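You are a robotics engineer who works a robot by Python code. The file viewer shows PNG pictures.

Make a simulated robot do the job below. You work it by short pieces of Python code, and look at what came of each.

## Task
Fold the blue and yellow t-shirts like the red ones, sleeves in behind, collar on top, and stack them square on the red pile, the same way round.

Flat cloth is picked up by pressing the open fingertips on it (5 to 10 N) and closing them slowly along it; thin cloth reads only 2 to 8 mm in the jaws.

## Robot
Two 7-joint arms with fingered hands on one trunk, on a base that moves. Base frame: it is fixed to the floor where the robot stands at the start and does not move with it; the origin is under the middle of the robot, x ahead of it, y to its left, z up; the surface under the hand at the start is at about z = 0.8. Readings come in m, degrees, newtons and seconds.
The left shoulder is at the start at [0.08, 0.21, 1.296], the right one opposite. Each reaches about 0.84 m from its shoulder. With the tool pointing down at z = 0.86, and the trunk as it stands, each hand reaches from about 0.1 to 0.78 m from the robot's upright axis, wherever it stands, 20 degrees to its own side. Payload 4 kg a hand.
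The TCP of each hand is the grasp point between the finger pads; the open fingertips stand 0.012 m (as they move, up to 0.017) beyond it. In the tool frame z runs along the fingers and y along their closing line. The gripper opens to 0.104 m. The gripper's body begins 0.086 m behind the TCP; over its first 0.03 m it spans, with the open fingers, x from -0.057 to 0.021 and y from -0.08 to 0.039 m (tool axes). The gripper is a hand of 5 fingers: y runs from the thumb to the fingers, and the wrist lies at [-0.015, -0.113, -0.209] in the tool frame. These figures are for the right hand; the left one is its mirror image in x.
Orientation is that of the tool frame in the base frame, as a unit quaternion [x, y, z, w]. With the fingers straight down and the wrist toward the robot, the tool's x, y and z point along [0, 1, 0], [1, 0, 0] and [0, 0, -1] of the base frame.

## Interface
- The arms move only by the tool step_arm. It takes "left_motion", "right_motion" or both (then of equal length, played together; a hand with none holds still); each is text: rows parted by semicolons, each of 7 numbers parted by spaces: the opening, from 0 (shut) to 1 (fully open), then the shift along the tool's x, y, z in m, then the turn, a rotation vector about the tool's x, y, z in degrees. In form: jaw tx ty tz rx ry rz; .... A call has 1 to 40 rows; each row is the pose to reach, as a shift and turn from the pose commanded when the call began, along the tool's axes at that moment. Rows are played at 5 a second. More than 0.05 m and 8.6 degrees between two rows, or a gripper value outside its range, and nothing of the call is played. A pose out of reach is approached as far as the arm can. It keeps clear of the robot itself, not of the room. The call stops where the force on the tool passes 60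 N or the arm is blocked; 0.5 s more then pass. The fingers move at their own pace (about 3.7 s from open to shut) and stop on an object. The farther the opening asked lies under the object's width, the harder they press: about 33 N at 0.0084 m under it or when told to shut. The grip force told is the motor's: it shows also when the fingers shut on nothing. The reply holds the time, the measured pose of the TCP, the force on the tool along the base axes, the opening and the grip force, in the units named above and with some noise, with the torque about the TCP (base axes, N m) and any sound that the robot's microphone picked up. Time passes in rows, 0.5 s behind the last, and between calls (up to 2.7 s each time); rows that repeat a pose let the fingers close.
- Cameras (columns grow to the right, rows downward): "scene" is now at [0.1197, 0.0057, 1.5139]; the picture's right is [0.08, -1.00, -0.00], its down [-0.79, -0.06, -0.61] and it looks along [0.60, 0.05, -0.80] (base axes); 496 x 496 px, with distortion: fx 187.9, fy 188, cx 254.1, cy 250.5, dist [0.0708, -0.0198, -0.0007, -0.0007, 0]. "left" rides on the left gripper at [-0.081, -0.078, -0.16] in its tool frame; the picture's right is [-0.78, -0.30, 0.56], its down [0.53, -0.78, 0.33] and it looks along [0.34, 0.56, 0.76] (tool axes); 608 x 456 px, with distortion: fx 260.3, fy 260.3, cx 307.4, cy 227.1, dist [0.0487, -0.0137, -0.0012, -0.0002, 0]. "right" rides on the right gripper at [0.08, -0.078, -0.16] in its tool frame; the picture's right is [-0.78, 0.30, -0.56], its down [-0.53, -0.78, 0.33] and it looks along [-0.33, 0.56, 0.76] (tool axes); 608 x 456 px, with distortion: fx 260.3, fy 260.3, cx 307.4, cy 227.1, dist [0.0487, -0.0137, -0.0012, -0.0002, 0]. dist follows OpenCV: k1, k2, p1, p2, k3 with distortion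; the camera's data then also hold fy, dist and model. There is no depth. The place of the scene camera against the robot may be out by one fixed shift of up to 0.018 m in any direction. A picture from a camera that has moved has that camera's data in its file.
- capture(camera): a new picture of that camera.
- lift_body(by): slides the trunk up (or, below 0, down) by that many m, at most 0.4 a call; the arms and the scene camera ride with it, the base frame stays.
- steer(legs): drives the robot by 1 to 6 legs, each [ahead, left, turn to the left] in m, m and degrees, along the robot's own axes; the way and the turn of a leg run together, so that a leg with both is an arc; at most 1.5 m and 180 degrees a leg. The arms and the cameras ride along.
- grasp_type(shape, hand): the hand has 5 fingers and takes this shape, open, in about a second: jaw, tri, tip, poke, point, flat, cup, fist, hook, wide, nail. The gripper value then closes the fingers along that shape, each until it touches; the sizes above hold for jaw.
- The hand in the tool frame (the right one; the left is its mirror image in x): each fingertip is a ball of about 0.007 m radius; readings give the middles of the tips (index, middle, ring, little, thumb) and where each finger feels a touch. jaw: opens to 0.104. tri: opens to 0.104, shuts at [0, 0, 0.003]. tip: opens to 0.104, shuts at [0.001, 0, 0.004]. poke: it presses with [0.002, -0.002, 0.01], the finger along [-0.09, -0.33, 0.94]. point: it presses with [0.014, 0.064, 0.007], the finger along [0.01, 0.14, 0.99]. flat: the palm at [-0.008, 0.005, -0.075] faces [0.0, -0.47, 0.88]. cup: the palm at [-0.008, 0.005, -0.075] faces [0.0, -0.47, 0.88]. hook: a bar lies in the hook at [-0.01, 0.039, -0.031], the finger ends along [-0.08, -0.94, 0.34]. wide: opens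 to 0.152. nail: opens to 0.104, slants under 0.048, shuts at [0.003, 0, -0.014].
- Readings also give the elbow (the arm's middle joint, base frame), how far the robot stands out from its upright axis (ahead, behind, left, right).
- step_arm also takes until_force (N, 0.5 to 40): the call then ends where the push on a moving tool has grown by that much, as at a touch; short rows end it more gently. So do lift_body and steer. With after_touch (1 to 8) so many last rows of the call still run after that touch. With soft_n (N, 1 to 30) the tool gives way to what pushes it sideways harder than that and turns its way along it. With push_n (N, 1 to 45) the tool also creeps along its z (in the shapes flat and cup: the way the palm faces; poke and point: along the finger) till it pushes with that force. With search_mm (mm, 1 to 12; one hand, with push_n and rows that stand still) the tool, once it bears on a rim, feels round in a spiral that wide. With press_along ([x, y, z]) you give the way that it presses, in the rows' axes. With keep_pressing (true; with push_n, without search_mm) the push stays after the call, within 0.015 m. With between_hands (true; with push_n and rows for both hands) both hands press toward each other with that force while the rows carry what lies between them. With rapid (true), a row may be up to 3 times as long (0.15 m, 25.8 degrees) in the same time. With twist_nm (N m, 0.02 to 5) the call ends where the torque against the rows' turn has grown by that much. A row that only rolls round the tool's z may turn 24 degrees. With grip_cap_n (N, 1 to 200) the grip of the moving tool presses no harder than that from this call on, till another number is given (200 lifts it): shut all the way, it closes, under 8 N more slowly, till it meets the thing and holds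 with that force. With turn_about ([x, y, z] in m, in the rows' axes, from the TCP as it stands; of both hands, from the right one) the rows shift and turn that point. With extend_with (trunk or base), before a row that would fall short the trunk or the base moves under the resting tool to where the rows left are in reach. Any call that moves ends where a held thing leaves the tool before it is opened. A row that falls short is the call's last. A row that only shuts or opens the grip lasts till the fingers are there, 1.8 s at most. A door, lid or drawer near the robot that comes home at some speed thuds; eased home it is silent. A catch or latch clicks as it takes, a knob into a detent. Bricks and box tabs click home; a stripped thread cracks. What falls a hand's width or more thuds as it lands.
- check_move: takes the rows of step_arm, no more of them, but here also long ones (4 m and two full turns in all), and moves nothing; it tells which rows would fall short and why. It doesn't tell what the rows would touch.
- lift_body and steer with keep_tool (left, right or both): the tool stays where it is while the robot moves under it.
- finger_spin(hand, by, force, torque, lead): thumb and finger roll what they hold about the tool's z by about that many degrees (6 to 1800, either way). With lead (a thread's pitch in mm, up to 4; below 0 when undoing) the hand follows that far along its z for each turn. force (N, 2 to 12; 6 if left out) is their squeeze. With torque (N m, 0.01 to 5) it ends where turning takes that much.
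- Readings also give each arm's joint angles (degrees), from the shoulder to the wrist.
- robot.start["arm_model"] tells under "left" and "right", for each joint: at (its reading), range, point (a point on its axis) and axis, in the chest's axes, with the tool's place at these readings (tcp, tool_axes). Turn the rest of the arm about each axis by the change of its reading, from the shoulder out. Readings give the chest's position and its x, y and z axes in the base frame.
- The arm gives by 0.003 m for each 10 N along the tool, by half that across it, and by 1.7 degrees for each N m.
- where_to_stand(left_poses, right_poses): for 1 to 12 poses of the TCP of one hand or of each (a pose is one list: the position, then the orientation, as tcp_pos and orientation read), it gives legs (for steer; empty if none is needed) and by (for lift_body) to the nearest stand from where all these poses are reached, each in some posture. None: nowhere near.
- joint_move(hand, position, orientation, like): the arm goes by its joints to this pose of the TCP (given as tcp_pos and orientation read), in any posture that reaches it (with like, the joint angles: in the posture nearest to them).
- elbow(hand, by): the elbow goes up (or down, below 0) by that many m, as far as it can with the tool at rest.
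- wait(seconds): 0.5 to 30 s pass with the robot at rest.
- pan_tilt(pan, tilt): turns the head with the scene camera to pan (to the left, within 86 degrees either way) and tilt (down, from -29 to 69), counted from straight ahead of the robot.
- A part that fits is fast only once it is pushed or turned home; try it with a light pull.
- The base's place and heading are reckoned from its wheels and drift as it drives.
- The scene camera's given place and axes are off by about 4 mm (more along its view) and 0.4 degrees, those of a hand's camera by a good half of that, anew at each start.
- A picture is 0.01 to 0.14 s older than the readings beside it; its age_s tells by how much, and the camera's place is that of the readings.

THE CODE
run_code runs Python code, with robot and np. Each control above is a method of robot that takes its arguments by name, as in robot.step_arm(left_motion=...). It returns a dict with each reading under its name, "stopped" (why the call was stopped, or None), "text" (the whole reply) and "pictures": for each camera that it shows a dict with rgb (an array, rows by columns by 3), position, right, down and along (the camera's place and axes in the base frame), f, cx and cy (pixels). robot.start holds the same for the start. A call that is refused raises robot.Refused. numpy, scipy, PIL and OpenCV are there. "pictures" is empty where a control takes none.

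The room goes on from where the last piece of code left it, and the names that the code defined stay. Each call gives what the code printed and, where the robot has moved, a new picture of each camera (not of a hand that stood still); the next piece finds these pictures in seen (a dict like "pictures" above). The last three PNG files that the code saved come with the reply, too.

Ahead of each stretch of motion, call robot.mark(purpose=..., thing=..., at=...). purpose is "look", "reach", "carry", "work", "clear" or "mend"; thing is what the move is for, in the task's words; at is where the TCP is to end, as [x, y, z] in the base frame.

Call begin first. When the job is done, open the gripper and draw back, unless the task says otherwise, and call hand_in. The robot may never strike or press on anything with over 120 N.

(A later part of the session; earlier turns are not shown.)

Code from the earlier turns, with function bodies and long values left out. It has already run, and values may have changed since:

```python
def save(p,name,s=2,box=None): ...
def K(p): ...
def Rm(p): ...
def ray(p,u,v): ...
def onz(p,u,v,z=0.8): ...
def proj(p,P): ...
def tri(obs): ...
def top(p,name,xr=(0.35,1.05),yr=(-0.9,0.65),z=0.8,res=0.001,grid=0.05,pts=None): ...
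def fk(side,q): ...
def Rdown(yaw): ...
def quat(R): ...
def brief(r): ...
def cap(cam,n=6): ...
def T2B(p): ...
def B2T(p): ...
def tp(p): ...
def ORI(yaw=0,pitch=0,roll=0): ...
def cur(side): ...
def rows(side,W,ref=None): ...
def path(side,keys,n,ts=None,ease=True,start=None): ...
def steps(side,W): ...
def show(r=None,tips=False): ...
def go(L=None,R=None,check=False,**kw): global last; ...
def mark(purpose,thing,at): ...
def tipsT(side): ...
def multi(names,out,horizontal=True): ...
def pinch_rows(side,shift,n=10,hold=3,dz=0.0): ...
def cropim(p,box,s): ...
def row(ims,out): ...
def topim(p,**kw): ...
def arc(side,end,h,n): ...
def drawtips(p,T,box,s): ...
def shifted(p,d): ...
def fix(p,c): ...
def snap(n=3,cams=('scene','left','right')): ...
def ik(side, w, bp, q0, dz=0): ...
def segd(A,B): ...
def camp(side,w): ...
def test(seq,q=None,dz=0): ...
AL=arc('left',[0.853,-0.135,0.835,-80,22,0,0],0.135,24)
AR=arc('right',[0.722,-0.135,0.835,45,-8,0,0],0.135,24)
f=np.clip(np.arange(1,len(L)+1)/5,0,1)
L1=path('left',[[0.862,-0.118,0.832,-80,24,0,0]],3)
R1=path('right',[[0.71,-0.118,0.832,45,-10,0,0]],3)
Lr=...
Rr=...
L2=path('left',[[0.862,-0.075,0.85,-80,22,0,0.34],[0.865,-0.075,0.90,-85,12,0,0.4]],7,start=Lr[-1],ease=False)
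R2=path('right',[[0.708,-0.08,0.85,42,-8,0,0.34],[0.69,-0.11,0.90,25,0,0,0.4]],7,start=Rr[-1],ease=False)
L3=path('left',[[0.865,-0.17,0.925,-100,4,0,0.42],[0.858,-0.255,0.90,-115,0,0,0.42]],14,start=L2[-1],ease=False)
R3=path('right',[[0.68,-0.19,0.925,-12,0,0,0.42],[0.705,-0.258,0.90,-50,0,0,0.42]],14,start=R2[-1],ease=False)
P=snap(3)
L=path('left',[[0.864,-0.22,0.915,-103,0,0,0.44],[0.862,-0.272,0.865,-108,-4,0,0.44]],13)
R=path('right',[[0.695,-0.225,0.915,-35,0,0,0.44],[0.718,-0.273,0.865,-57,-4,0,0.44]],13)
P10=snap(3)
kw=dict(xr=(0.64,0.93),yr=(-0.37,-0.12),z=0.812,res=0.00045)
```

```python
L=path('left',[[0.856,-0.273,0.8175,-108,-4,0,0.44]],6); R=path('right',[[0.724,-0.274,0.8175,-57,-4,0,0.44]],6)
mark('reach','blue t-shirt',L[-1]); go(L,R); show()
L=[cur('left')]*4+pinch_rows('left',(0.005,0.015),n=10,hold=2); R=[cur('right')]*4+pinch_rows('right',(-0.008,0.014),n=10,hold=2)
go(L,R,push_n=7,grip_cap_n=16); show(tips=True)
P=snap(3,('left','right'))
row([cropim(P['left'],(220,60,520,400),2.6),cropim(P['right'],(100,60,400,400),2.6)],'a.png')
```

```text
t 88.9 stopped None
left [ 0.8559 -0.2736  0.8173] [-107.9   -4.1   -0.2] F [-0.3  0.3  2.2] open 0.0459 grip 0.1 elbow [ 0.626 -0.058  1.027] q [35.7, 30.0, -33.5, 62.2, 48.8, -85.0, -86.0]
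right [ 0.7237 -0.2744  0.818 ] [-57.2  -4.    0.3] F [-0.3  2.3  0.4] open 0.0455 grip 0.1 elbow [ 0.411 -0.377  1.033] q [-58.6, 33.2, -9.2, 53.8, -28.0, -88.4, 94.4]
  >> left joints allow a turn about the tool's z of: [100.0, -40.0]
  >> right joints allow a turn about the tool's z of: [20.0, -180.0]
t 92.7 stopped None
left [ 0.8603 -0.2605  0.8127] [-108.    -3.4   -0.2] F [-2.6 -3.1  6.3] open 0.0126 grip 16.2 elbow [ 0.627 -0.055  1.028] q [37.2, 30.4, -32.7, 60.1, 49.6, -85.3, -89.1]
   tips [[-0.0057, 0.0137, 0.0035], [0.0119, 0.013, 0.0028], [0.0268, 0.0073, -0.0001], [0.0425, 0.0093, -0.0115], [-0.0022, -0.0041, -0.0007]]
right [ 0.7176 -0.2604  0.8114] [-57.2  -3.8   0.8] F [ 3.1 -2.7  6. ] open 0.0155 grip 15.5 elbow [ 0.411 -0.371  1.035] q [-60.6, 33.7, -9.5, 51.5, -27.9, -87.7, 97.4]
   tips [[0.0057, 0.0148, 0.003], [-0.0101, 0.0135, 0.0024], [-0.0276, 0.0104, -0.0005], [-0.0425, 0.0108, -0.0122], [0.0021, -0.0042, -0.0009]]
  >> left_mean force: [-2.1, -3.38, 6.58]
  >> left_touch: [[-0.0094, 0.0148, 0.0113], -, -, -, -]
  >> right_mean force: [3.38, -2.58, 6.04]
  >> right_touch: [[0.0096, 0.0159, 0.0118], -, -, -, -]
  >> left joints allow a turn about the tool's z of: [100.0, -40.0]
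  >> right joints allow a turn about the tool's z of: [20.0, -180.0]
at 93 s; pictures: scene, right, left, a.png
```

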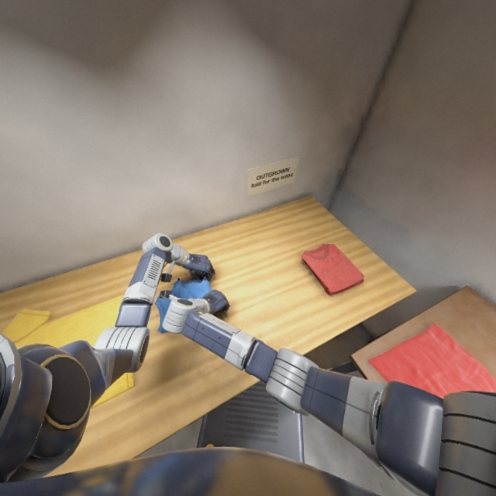

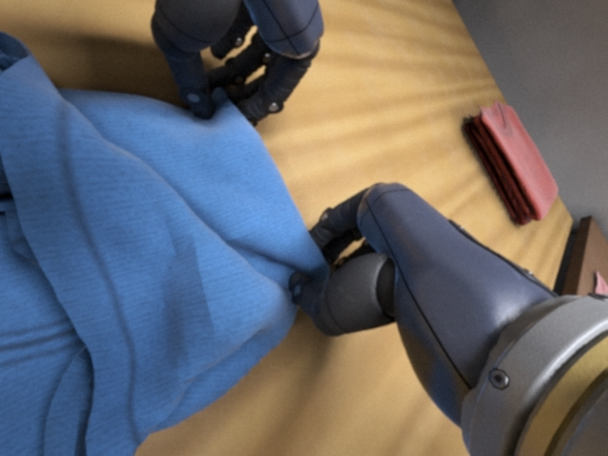

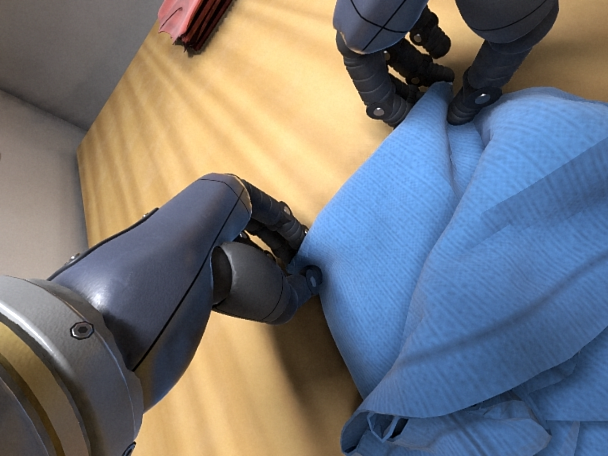

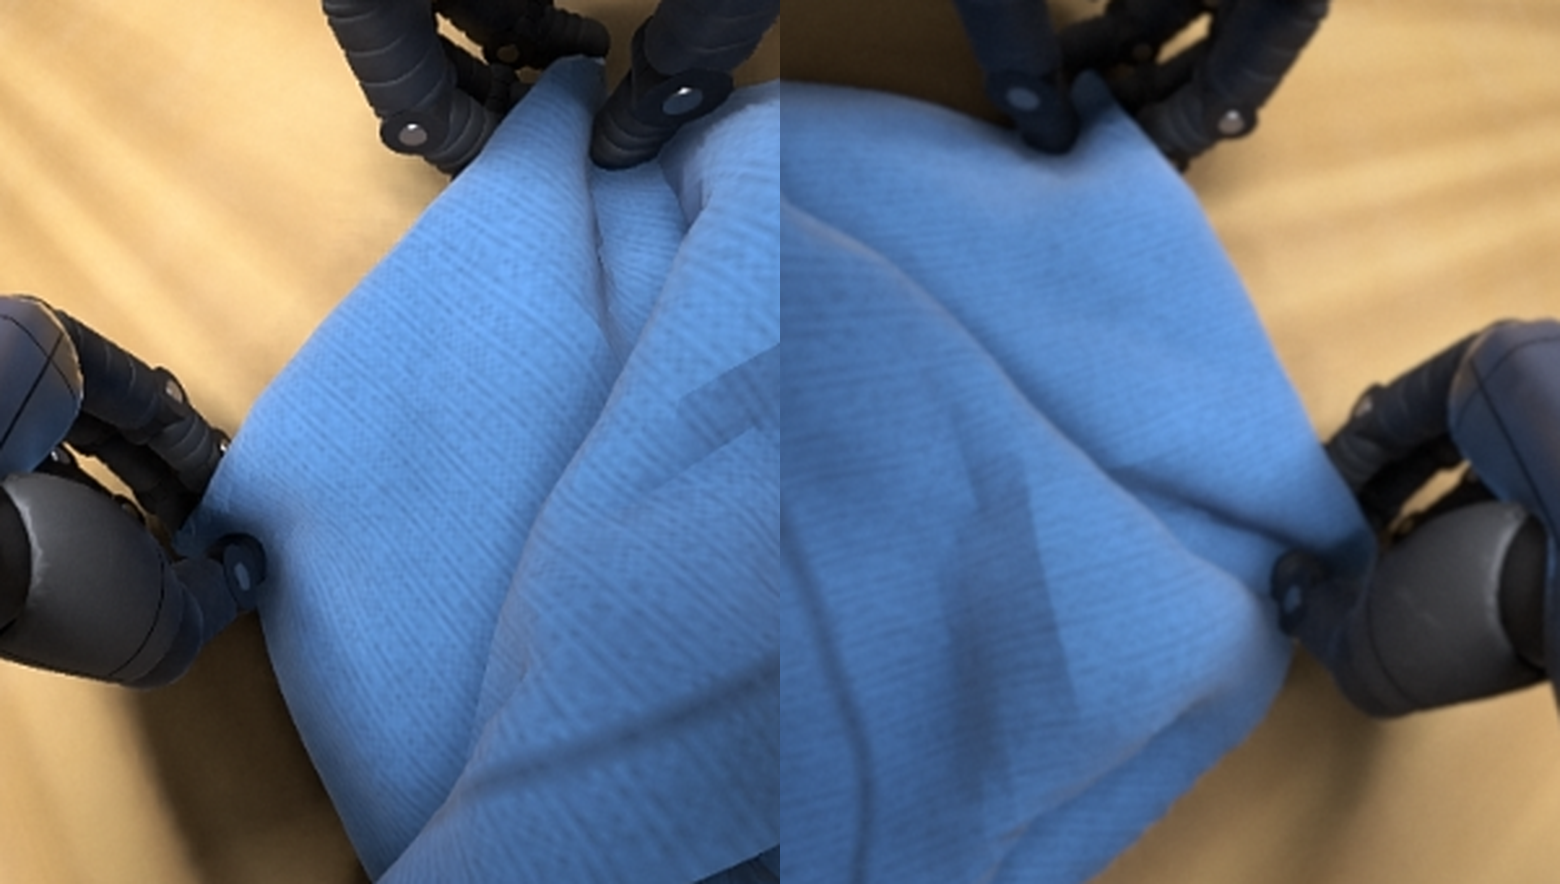

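```python
def pair(c,th,z,half,yl,yr,pitch,j=0,roll=(0,0)):
    d=half*np.array([np.cos(np.radians(th)),np.sin(np.radians(th))])
    return [c[0]+d[0],c[1]+d[1],z,yl+th,pitch,roll[0],j],[c[0]-d[0],c[1]-d[1],z,yr+th,pitch,roll[1],j]
ks=[pair((0.789,-0.255),0,0.88,0.072,-108,-57,2),pair((0.789,-0.255),0,0.97,0.073,-108,-57,10),pair((0.785,-0.29),18,1.065,0.073,-108,-57,14)]
L=path('left',[k[0] for k in ks],18,ts=[0.28,0.62,1]); R=path('right',[k[1] for k in ks],18,ts=[0.28,0.62,1])
go(L,R,check=True)
```

```text
left max step [0.019 3.247]
right max step [0.019 3.247]
every row is in reach
left fingertips at the last pose, as now bent (base frame): [[0.87, -0.202, 1.06], [0.886, -0.2, 1.061], [0.902, -0.193, 1.063], [0.918, -0.19, 1.075], [0.872, -0.184, 1.06]]
right fingertips at the last pose, as now bent (base frame): [[0.757, -0.248, 1.062], [0.746, -0.262, 1.061], [0.733, -0.273, 1.063], [0.724, -0.284, 1.075], [0.738, -0.241, 1.061]]
at 93 s; pictures: scene
```

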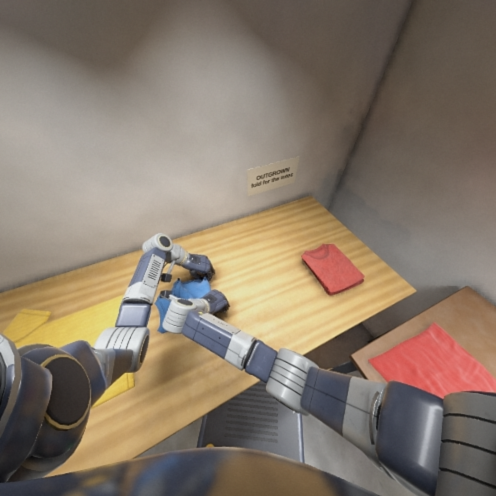

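```python
mark('carry','blue t-shirt',R[-1]); go(L,R); show()
P=snap(3)
row([cropim(P['scene'],(90,190,290,370),5)],'a.png')
```

```text
t 96.8 stopped None
left [ 0.8535 -0.2661  1.0612] [-90.1  13.8   0.4] F [-0.9 -0.4 -4.2] open 0.0096 grip 16.2 elbow [ 0.647 -0.046  1.04 ] q [41.0, 35.5, -19.4, 94.7, 64.5, -103.4, -52.4]
right [ 0.7162 -0.3112  1.0605] [-38.9  13.7  -0.4] F [ 2.7  0.1 -2.3] open 0.0085 grip 16.5 elbow [ 0.431 -0.393  1.041] q [-51.5, 35.7, -20.9, 94.3, -40.5, -110.4, 57.6]
  >> left joints allow a turn about the tool's z of: [140.0, -110.0]
  >> right joints allow a turn about the tool's z of: [130.0, -260.0]
at 98 s; pictures: scene, right, left, a.png
```

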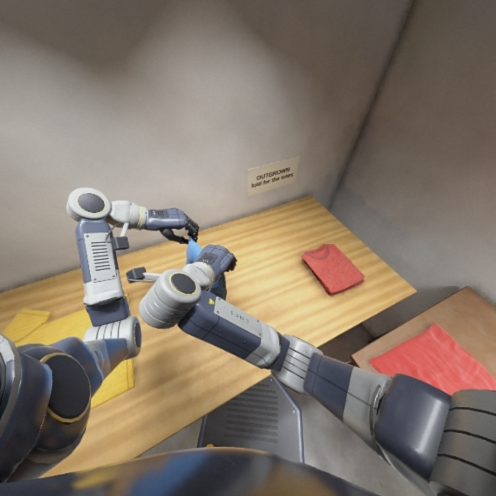

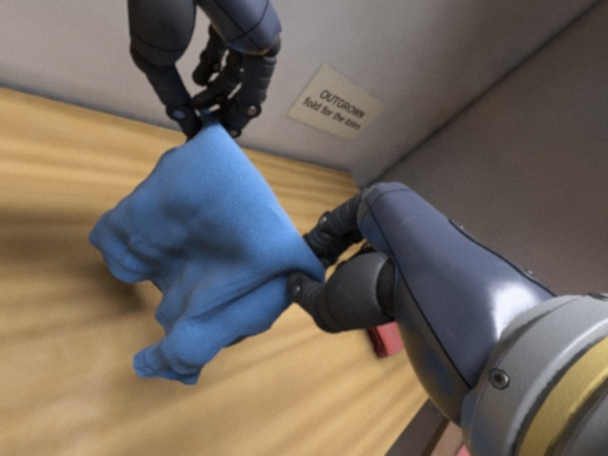

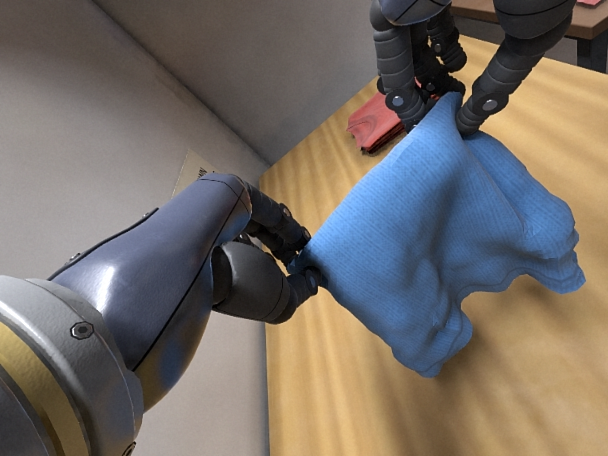

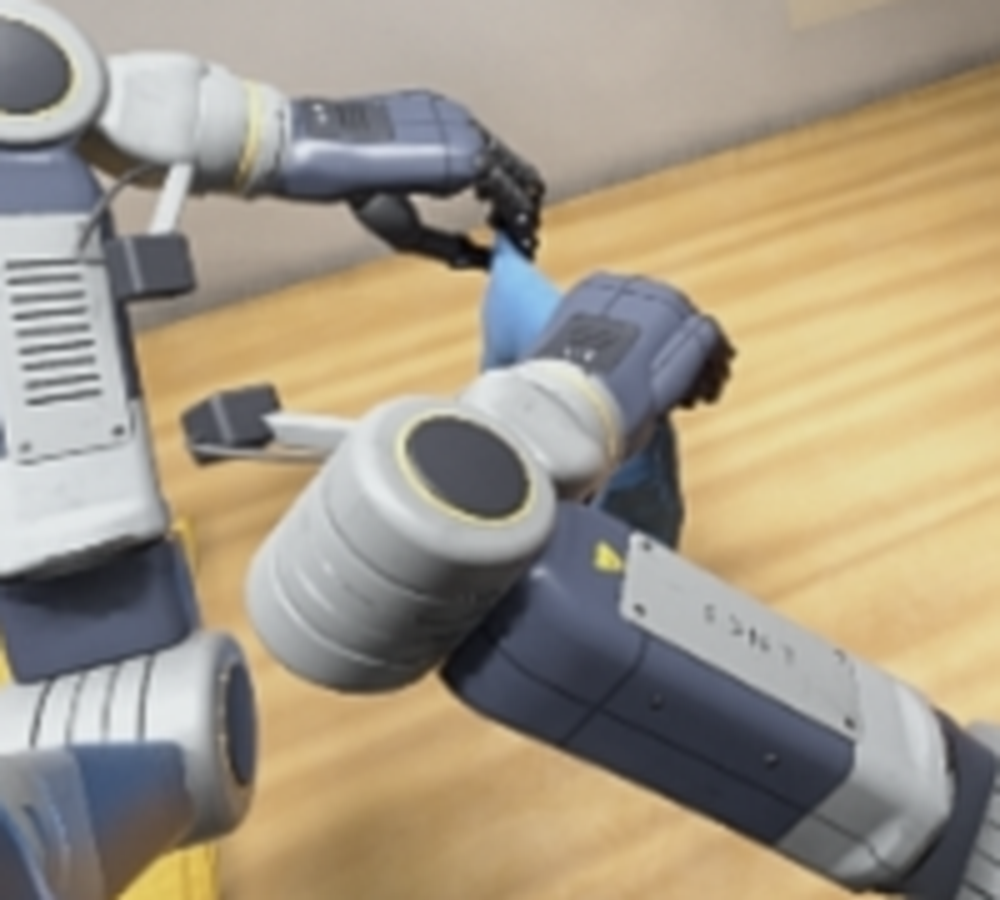

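```python
P11=snap(4)
row([cropim(P11['left'],(280,80,608,400),2.7),cropim(P11['right'],(60,90,350,410),2.7)],'a.png')
print(tri([(P11['left'],432,376),(P11['right'],90,238)]))
print(tri([(P11['left'],584,283),(P11['right'],196,383)]))
print(tri([(P11['left'],560,294),(P11['right'],135,372)]))
print(tri([(P11['left'],465,297),(P11['right'],160,290)]))
row([topim(P11['scene'],xr=(0.5,0.9),yr=(-0.95,-0.6),z=0.83,res=0.0005),topim(P11['left'],xr=(0.5,0.9),yr=(-0.95,-0.6),z=0.83,res=0.0005)],'b.png')
```

```text
(array([ 0.84099682, -0.21608853,  0.90099418]), [array([1.1, 1.2]), array([ 1.4, -0.5])])
(array([ 0.68223531, -0.27583326,  0.86103343]), [array([-13.8, -20.7]), array([-21.9,   5.5])])
(array([ 0.71032833, -0.24480998,  0.87796134]), [array([4.8, 2.9]), array([ 4.1, -2.9])])
(array([ 0.77736435, -0.26835436,  0.89940086]), [array([1.6, 1.3]), array([ 1.7, -0.9])])
at 98 s; pictures: a.png, b.png
```

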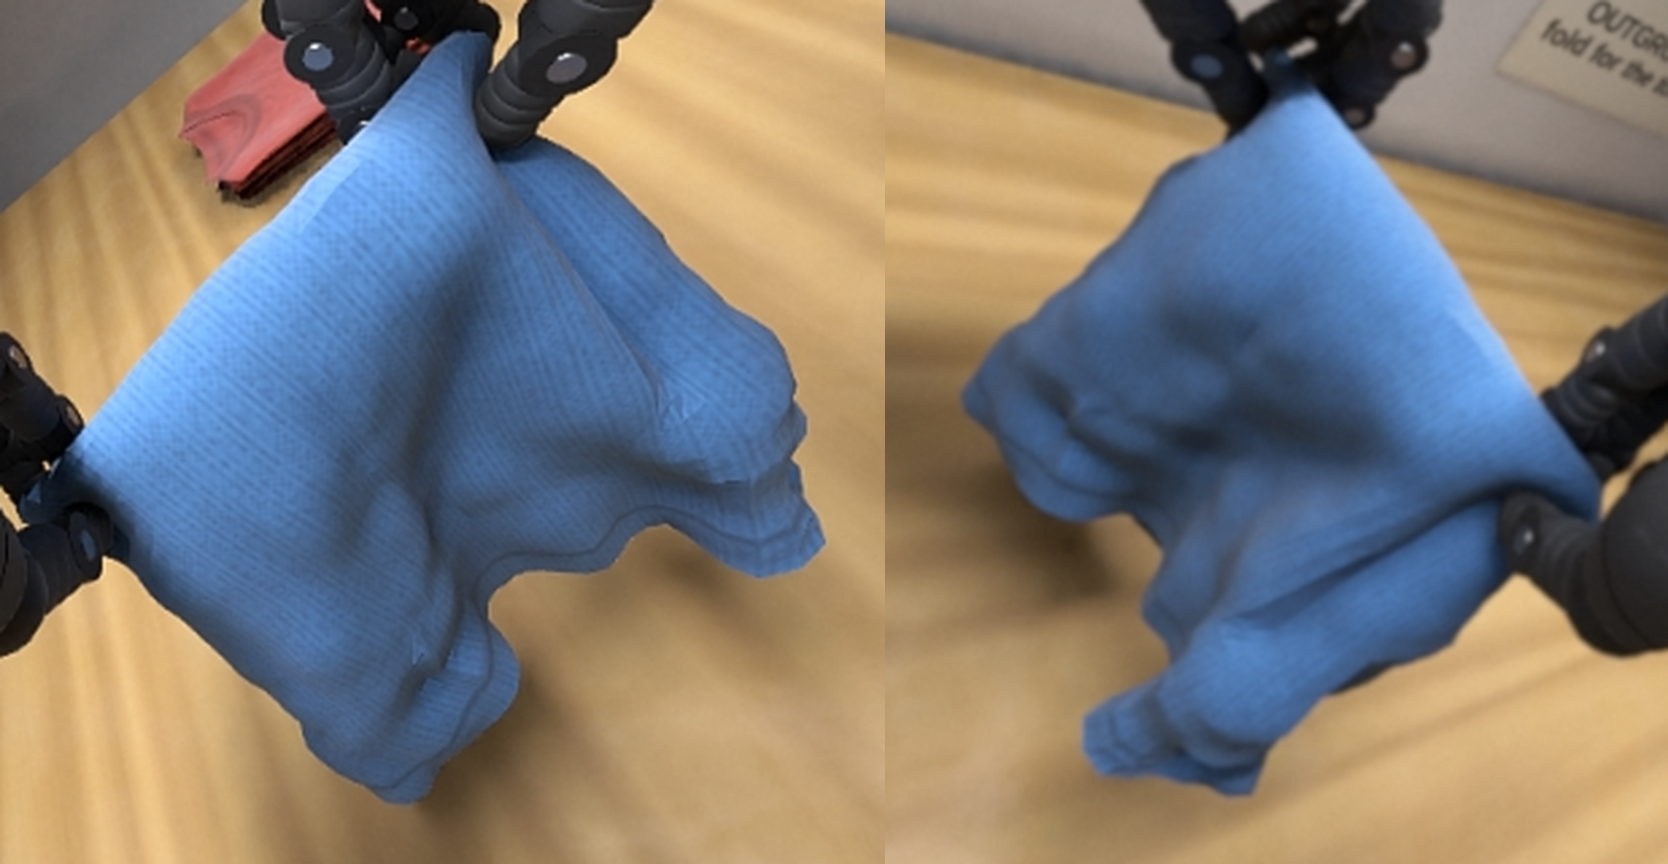

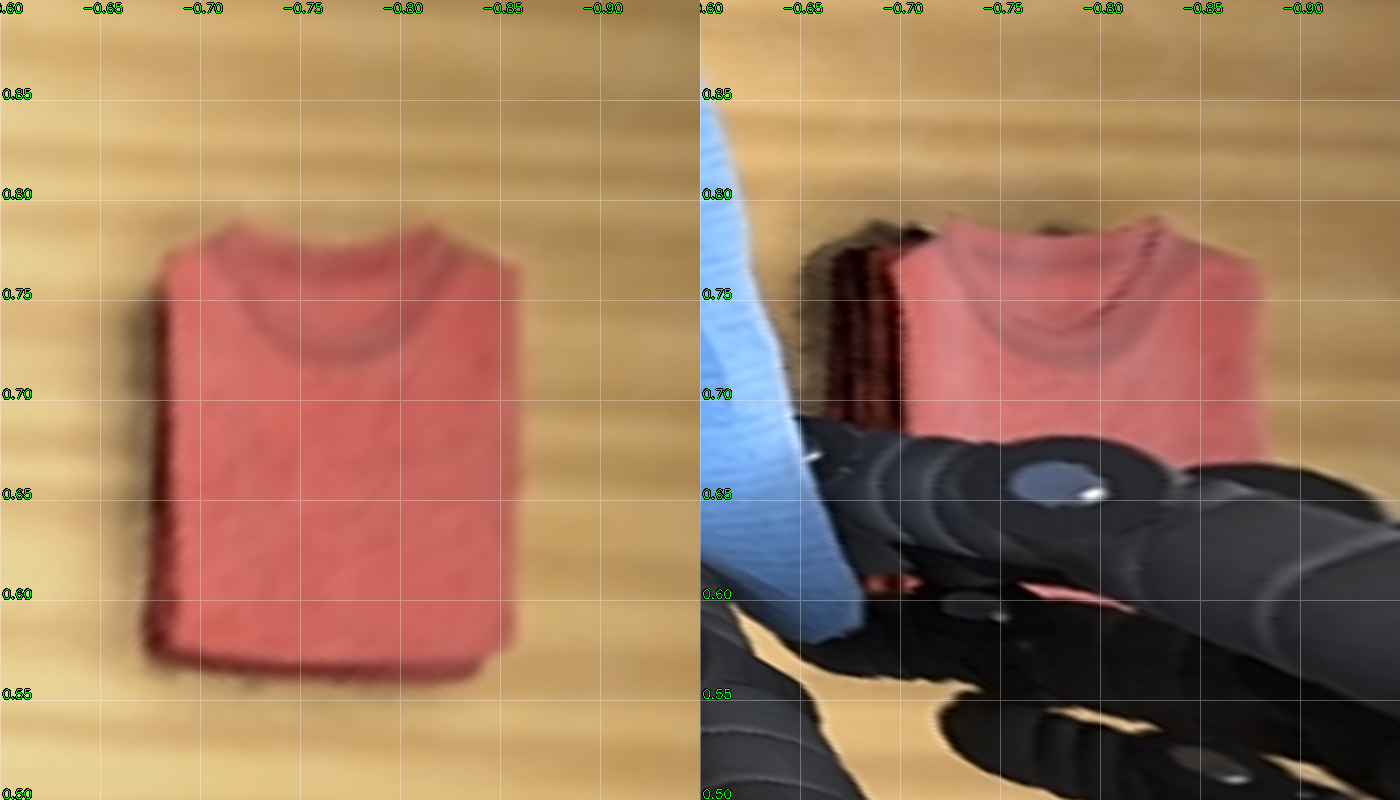

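```python
mark('carry','blue t-shirt',[0.70,-0.44,1.06])
last=robot.steer(legs=[[0.044,-0.057,-8]]); show(); print(last['robot x, y, heading'],B2T(list(last['robot x, y, heading'][:2])+[0]))
cl,cr=cur('left'),cur('right'); c0=(cl[:2]+cr[:2])/2; th0=np.degrees(np.arctan2(*(cl[:2]-cr[:2])[::-1])); print(c0,th0)
ks=[pair((0.795,-0.60),52,1.085,0.073,-108,-57,22),pair((0.815,-0.761),90,1.075,0.073,-110,-60,30)]
L=path('left',[k[0] for k in ks],20,ts=[0.52,1]); R=path('right',[k[1] for k in ks],20,ts=[0.52,1])
ks=[pair((0.75,-0.761),90,1.01,0.073,-110,-60,35),pair((0.587,-0.761),90,0.865,0.073,-110,-60,42)]
L2=path('left',[k[0] for k in ks],12,start=L[-1]); R2=path('right',[k[1] for k in ks],12,start=R[-1])
go(np.vstack([L,L2]),np.vstack([R,R2]),check=True)
```

```text
t 99.5 stopped None
left [ 0.8462 -0.4145  1.0611] [-97.9  13.7   0.4] F [-1.1 -3.  -1.7] open 0.0096 grip 15.6 elbow [ 0.672 -0.167  1.04 ] q [40.9, 35.5, -19.4, 94.6, 64.5, -103.4, -52.5]
right [ 0.7035 -0.4396  1.0609] [-46.9  13.7  -0.4] F [ 3.7  2.7 -2.9] open 0.0085 grip 16.4 elbow [ 0.41  -0.48   1.041] q [-51.6, 35.8, -20.9, 94.4, -40.6, -110.6, 57.7]
[0.348, -0.2661, -32.9] [ 0.32245044 -0.29654498  0.        ]
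[ 0.77483582 -0.42703287] 9.9580425629599
left max step [0.033 5.119]
right max step [0.033 5.069]
every row is in reach
left fingertips at the last pose, as now bent (base frame): [[0.658, -0.639, 0.871], [0.66, -0.623, 0.871], [0.659, -0.606, 0.87], [0.656, -0.59, 0.88], [0.644, -0.631, 0.862]]
right fingertips at the last pose, as now bent (base frame): [[0.668, -0.763, 0.871], [0.676, -0.778, 0.87], [0.681, -0.796, 0.868], [0.683, -0.812, 0.879], [0.656, -0.775, 0.861]]
at 100 s; pictures: scene, right, left
```

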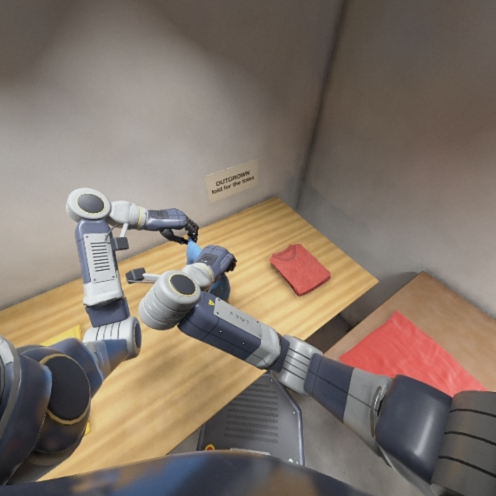

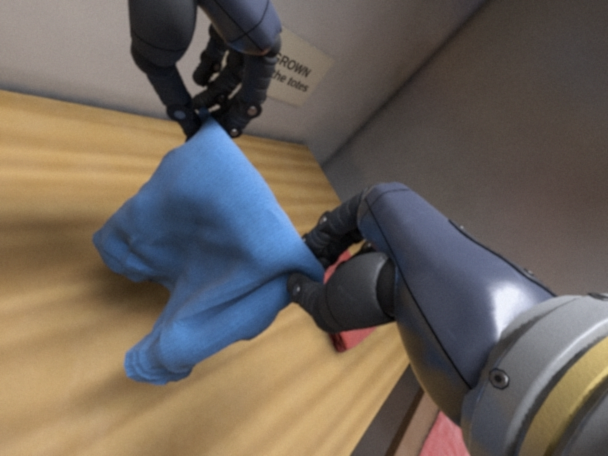

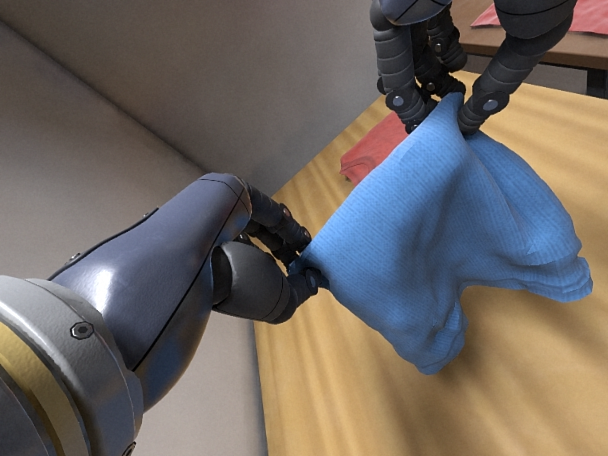

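```python
P12=snap(4,('scene',))
def redbox(p,z,xr=(0.5,0.9),yr=(-0.95,-0.6),res=0.001):
    im=top(p,None,xr=xr,yr=yr,z=z,res=res,grid=0).astype(float)
    m=(im[...,0]>150)&(im[...,0]>1.55*im[...,1])
    us=xr[1]-np.where(m.sum(1)>40)[0]*res; vs=yr[1]-np.where(m.sum(0)>60)[0]*res
    return us.min(),us.max(),vs.min(),vs.max()
print(np.round(redbox(P12['scene'],0.841),3),np.round(redbox(P11['scene'],0.841),3))
mark('carry','blue t-shirt',R[-1]); go(L,R); show()
P13=snap(3)
row([cropim(P13['scene'],(230,170,400,330),5),cropim(P13['left'],(250,60,608,456),2)],'a.png')
row([topim(P12['scene'],xr=(0.5,0.9),yr=(-0.95,-0.6),z=0.841,res=0.0006),topim(P13['left'],xr=(0.5,0.9),yr=(-0.95,-0.6),z=0.841,res=0.0006),topim(P13['right'],xr=(0.5,0.9),yr=(-0.95,-0.6),z=0.841,res=0.0006)],'b.png')
```

```text
[ 0.567  0.777 -0.85  -0.679] [ 0.566  0.776 -0.849 -0.679]
t 107.5 stopped None
left [ 0.8135 -0.6884  1.0755] [-20.   30.   -0.1] F [ 0.8 -2.1 -3.2] open 0.0092 grip 15.7 elbow [ 0.63  -0.334  1.065] q [-17.4, 43.2, -31.5, 76.7, -37.6, -81.7, 60.2]
right [ 0.8156 -0.8347  1.0752] [30.2 30.2 -0.1] F [-1.2  0.8 -3.6] open 0.0078 grip 16.3 elbow [ 0.447 -0.72   1.202] q [9.5, 75.7, 4.0, 10.5, 63.6, -77.9, -89.4]
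  >> left joints allow a turn about the tool's z of: [180.0, -90.0]
  >> right joints allow a turn about the tool's z of: [160.0, 0.0]
at 109 s; pictures: scene, right, left, a.png, b.png
```

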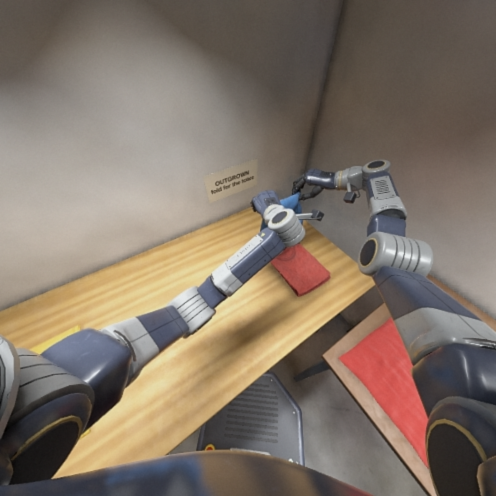

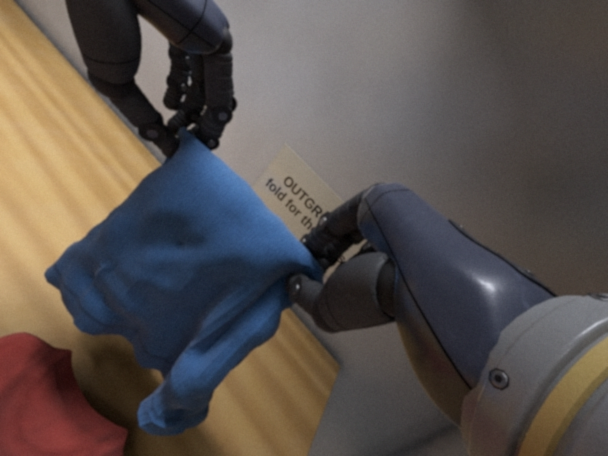

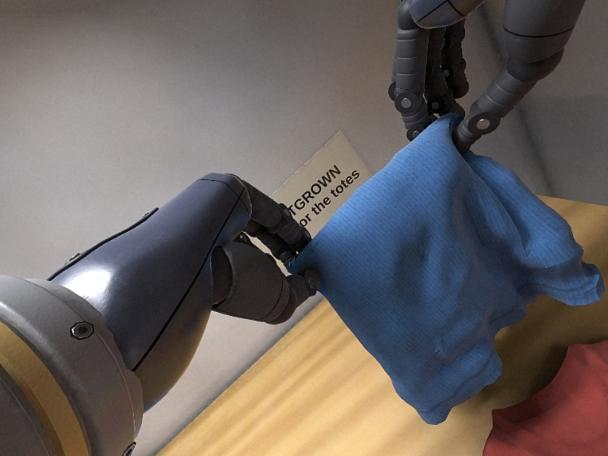

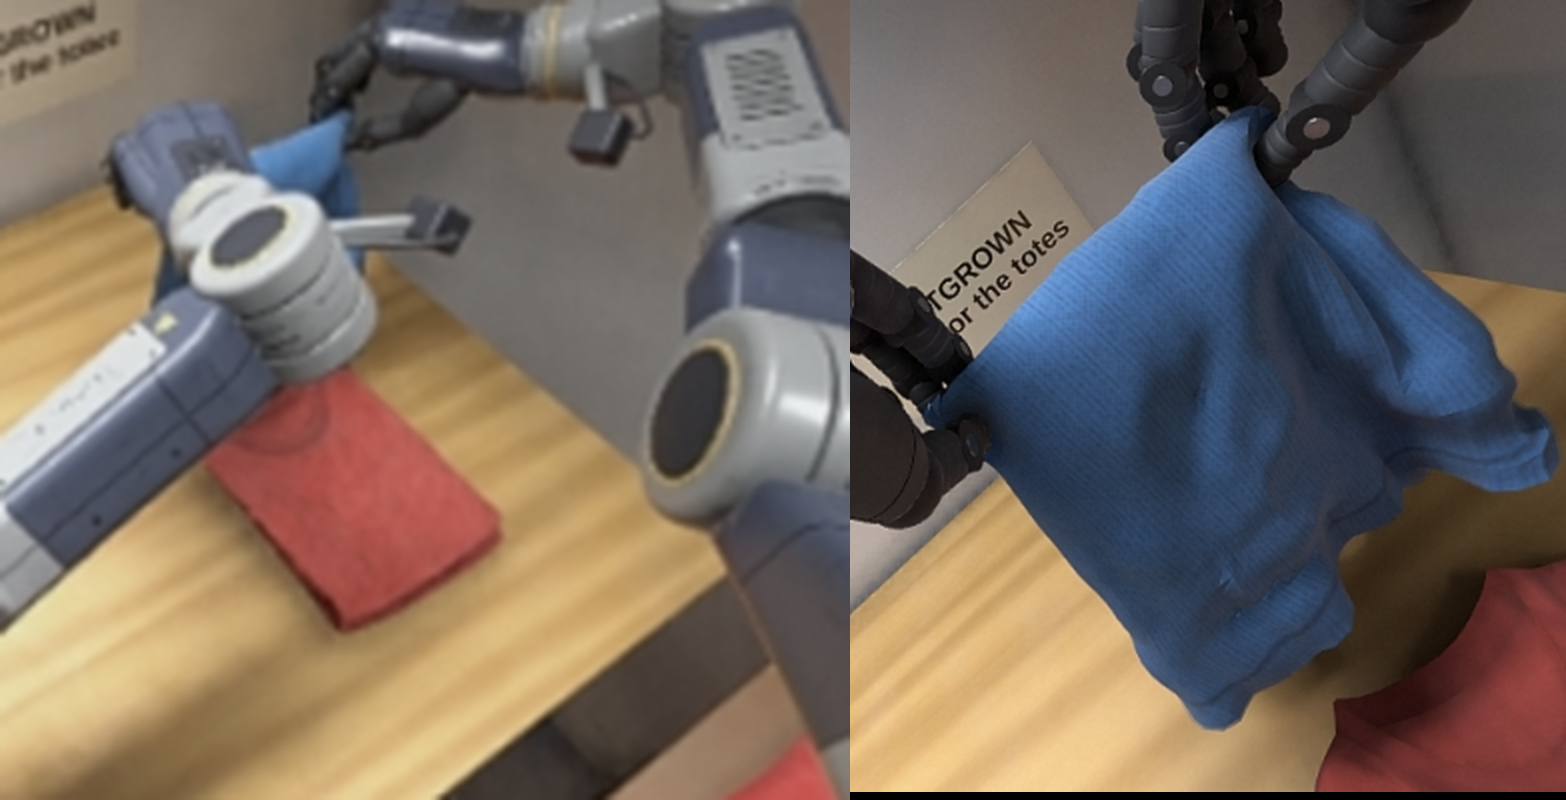

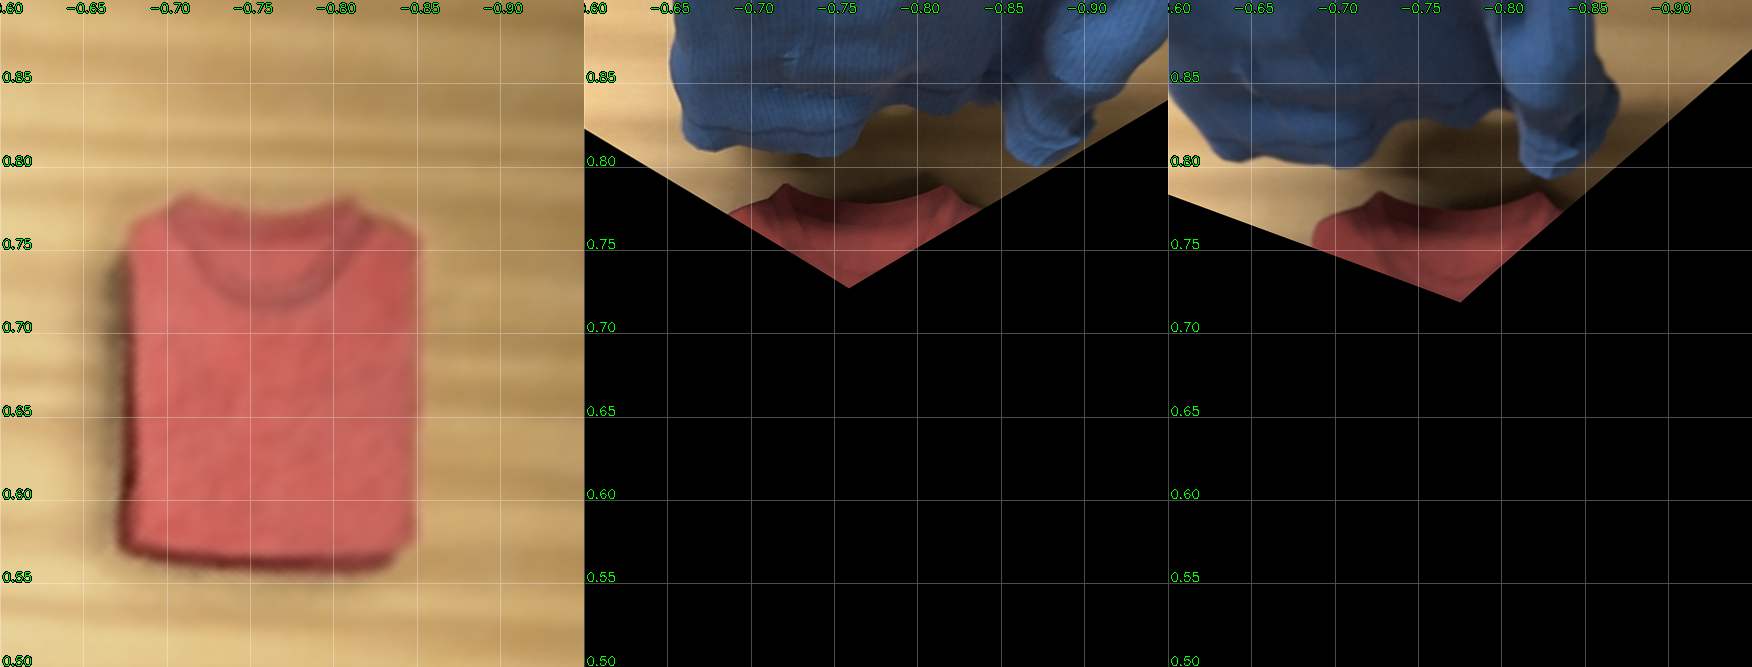

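```python
Lq,Rq=P13['left'],P13['right']
print('hem L',tri([(Lq,432,423),(Rq,46,275)]))
print('hem L2',tri([(Lq,499,378),(Rq,88,333)]))
print('hem mid',tri([(Lq,520,320),(Rq,150,368)]))
print('hem R',tri([(Lq,598,300),(Rq,150,433)]))
print('red tips',tri([(Lq,493,410),(Rq,70,350)]),tri([(Lq,569,345),(Rq,127,430)]))
print(Lq['position'],Rq['position'])
```

```text
hem L (array([ 0.77629244, -0.67576379,  0.90948427]), [array([2.9, 3.4]), array([ 3.7, -1.9])])
hem L2 (array([ 0.77407081, -0.74127251,  0.90551439]), [array([-0.1, -0.1]), array([-0.2,  0.1])])
hem mid (array([ 0.80135408, -0.79562819,  0.89423846]), [array([0.1, 0.1]), array([ 0.1, -0.1])])
hem R (array([ 0.76902935, -0.83911184,  0.90614109]), [array([1.2, 0.7]), array([ 0.9, -1. ])])
red tips (array([ 0.79260906, -0.72163905,  0.82875409]), [array([2.3, 2.2]), array([ 2.5, -1.7])]) (array([ 0.79498211, -0.8215735 ,  0.82215222]), [array([2.4, 1.6]), array([ 2., -2.])])
[ 0.64640178 -0.71301775  1.17056857] [ 0.64777352 -0.83762949  1.17367085]
at 109 s; pictures: none, as the robot has not moved
```

```python
VC=-0.768
ks=[pair((0.808,VC),90,1.015,0.073,-110,-60,32),pair((0.785,VC),90,0.995,0.073,-110,-60,34),pair((0.725,VC),90,0.968,0.073,-110,-60,37)]
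L=path('left',[k[0] for k in ks],12); R=path('right',[k[1] for k in ks],12)
mark('carry','blue t-shirt',[0.595,-0.84,0.86]); go(L,R); show()
P=snap(3)
row([cropim(P['left'],(250,100,608,456),2.3),cropim(P['right'],(30,100,388,456),2.3)],'a.png')
```

```text
t 109.6 stopped None
left [ 0.8124 -0.6928  1.0389] [-20.2  30.6   0.1] F [-0.1 -3.1 -2. ] open 0.0092 grip 16.3 elbow [ 0.627 -0.323  1.057] q [-16.9, 40.6, -34.1, 72.9, -39.6, -78.1, 66.0]
right [ 0.813  -0.8375  1.0454] [29.7 30.4 -0.4] F [-2.2  2.1 -2.6] open 0.0078 grip 16.5 elbow [ 0.444 -0.721  1.2  ] q [10.0, 75.2, 5.0, 5.5, 64.1, -75.5, -94.8]
  >> right hand out of reach, approached as far as the arm can: row 3 (row 3: joint 4 at its end (1 is at the shoulder); short by 0.008 m and 0.0 degrees)
  >> left joints allow a turn about the tool's z of: [180.0, -80.0]
  >> right joints allow a turn about the tool's z of: [160.0, 0.0]
at 110 s; pictures: scene, right, left, a.png
```

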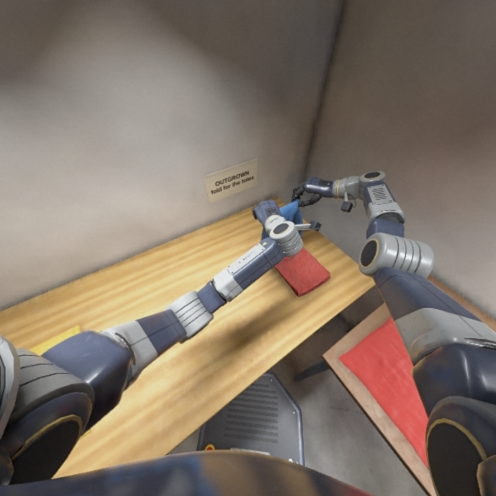

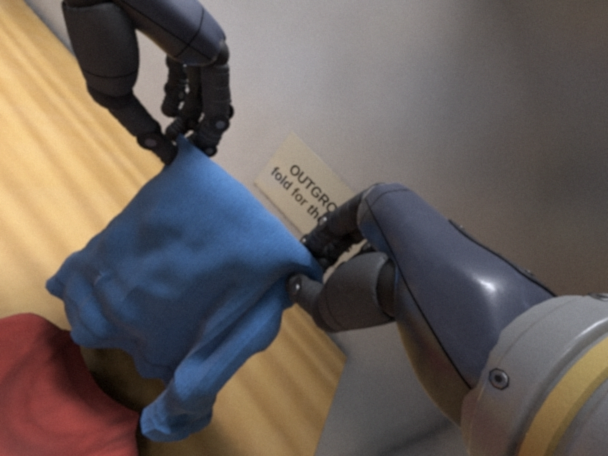

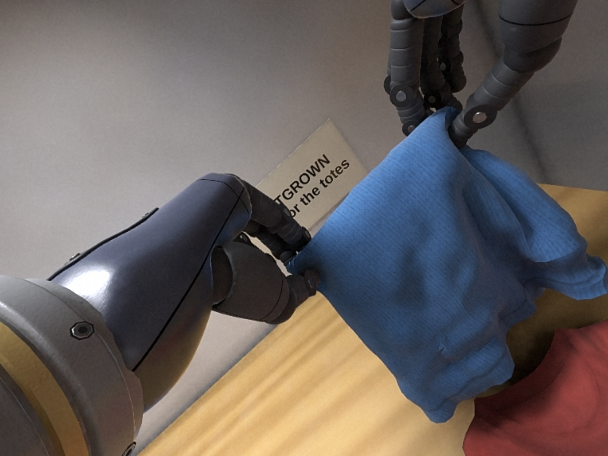

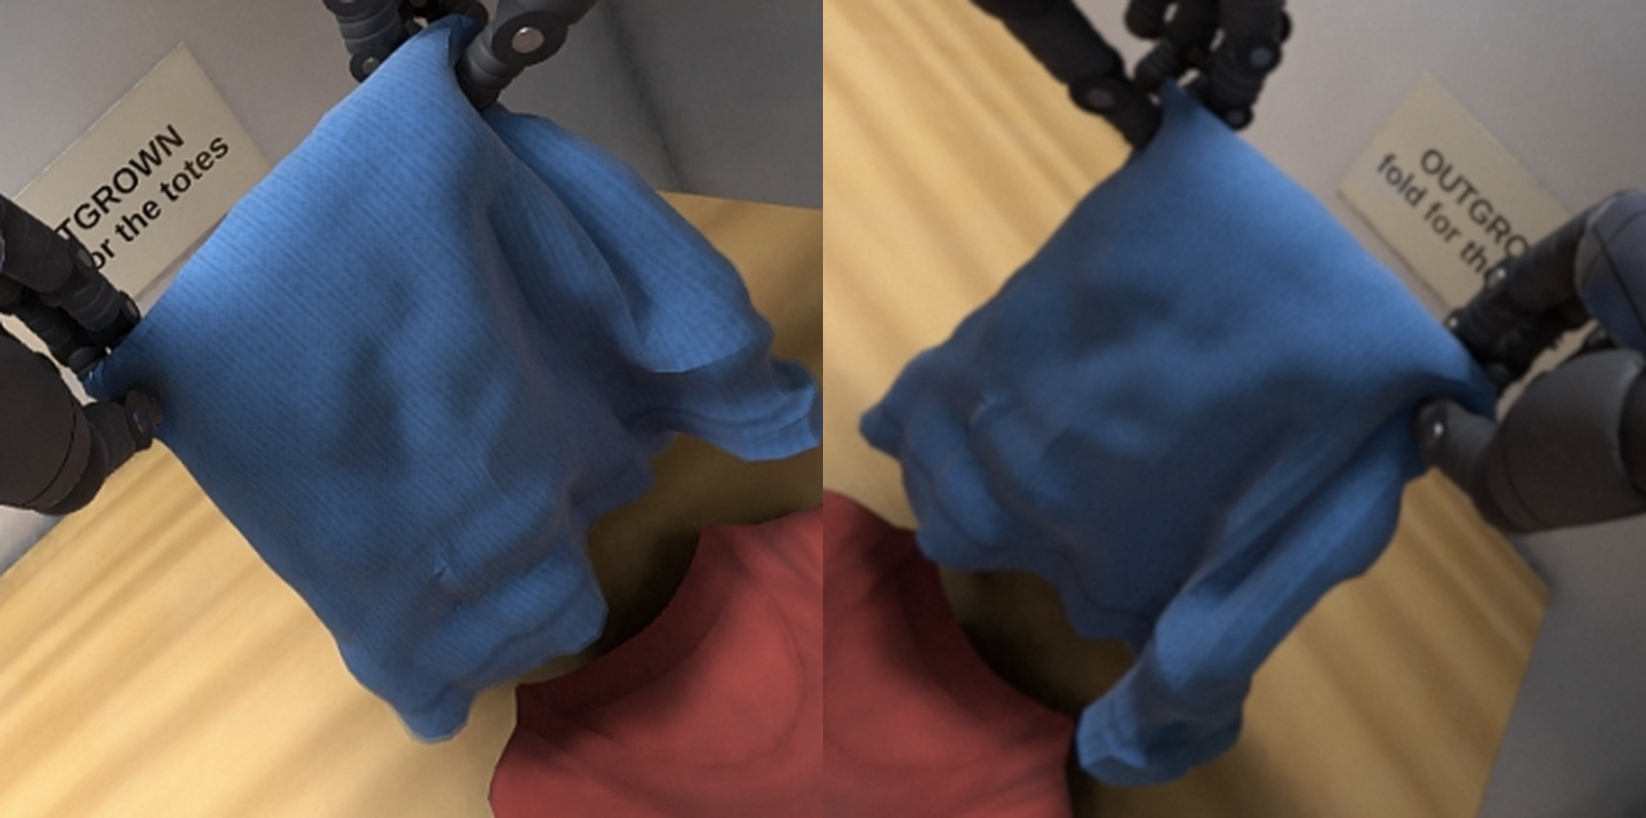

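```python
ks=[pair((0.806,VC),90,1.015,0.073,-110,-73,32),pair((0.785,VC),90,0.995,0.073,-110,-73,34),pair((0.725,VC),90,0.968,0.073,-110,-68,37)]
L=path('left',[k[0] for k in ks],11,ts=[0.33,0.55,1]); R=path('right',[k[1] for k in ks],11,ts=[0.33,0.55,1])
txt=robot.check_move(left_motion=rows('left',L),right_motion=rows('right',R))['text']; print(txt)
if 'every row is in reach' in txt:
    go(L,R); show()
    P=snap(3)
    row([cropim(P['left'],(250,100,608,456),2.3),cropim(P['right'],(30,100,388,456),2.3)],'a.png')
```

```text
every row is in reach
left fingertips at the last pose, as now bent (base frame): [[0.797, -0.633, 0.973], [0.8, -0.618, 0.973], [0.798, -0.6, 0.972], [0.796, -0.584, 0.982], [0.783, -0.625, 0.966]]
right fingertips at the last pose, as now bent (base frame): [[0.806, -0.758, 0.973], [0.812, -0.774, 0.973], [0.814, -0.792, 0.971], [0.816, -0.808, 0.984], [0.792, -0.767, 0.965]]
t 112.8 stopped None
left [ 0.7243 -0.6958  0.968 ] [-20.   37.1   0. ] F [ 1.  -4.3 -1.5] open 0.0092 grip 16.5 elbow [ 0.589 -0.313  1.037] q [-27.0, 33.4, -40.0, 65.6, -53.0, -82.2, 85.5]
right [ 0.7228 -0.8393  0.9687] [21.8 37.1  0.4] F [-0.2  2.9 -3.3] open 0.0078 grip 16.2 elbow [ 0.376 -0.672  1.075] q [15.5, 46.3, 9.1, 39.2, 68.1, -80.6, -92.3]
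  >> left joints allow a turn about the tool's z of: [230.0, -90.0]
  >> right joints allow a turn about the tool's z of: [120.0, -20.0]
at 113 s; pictures: scene, right, left, a.png
```

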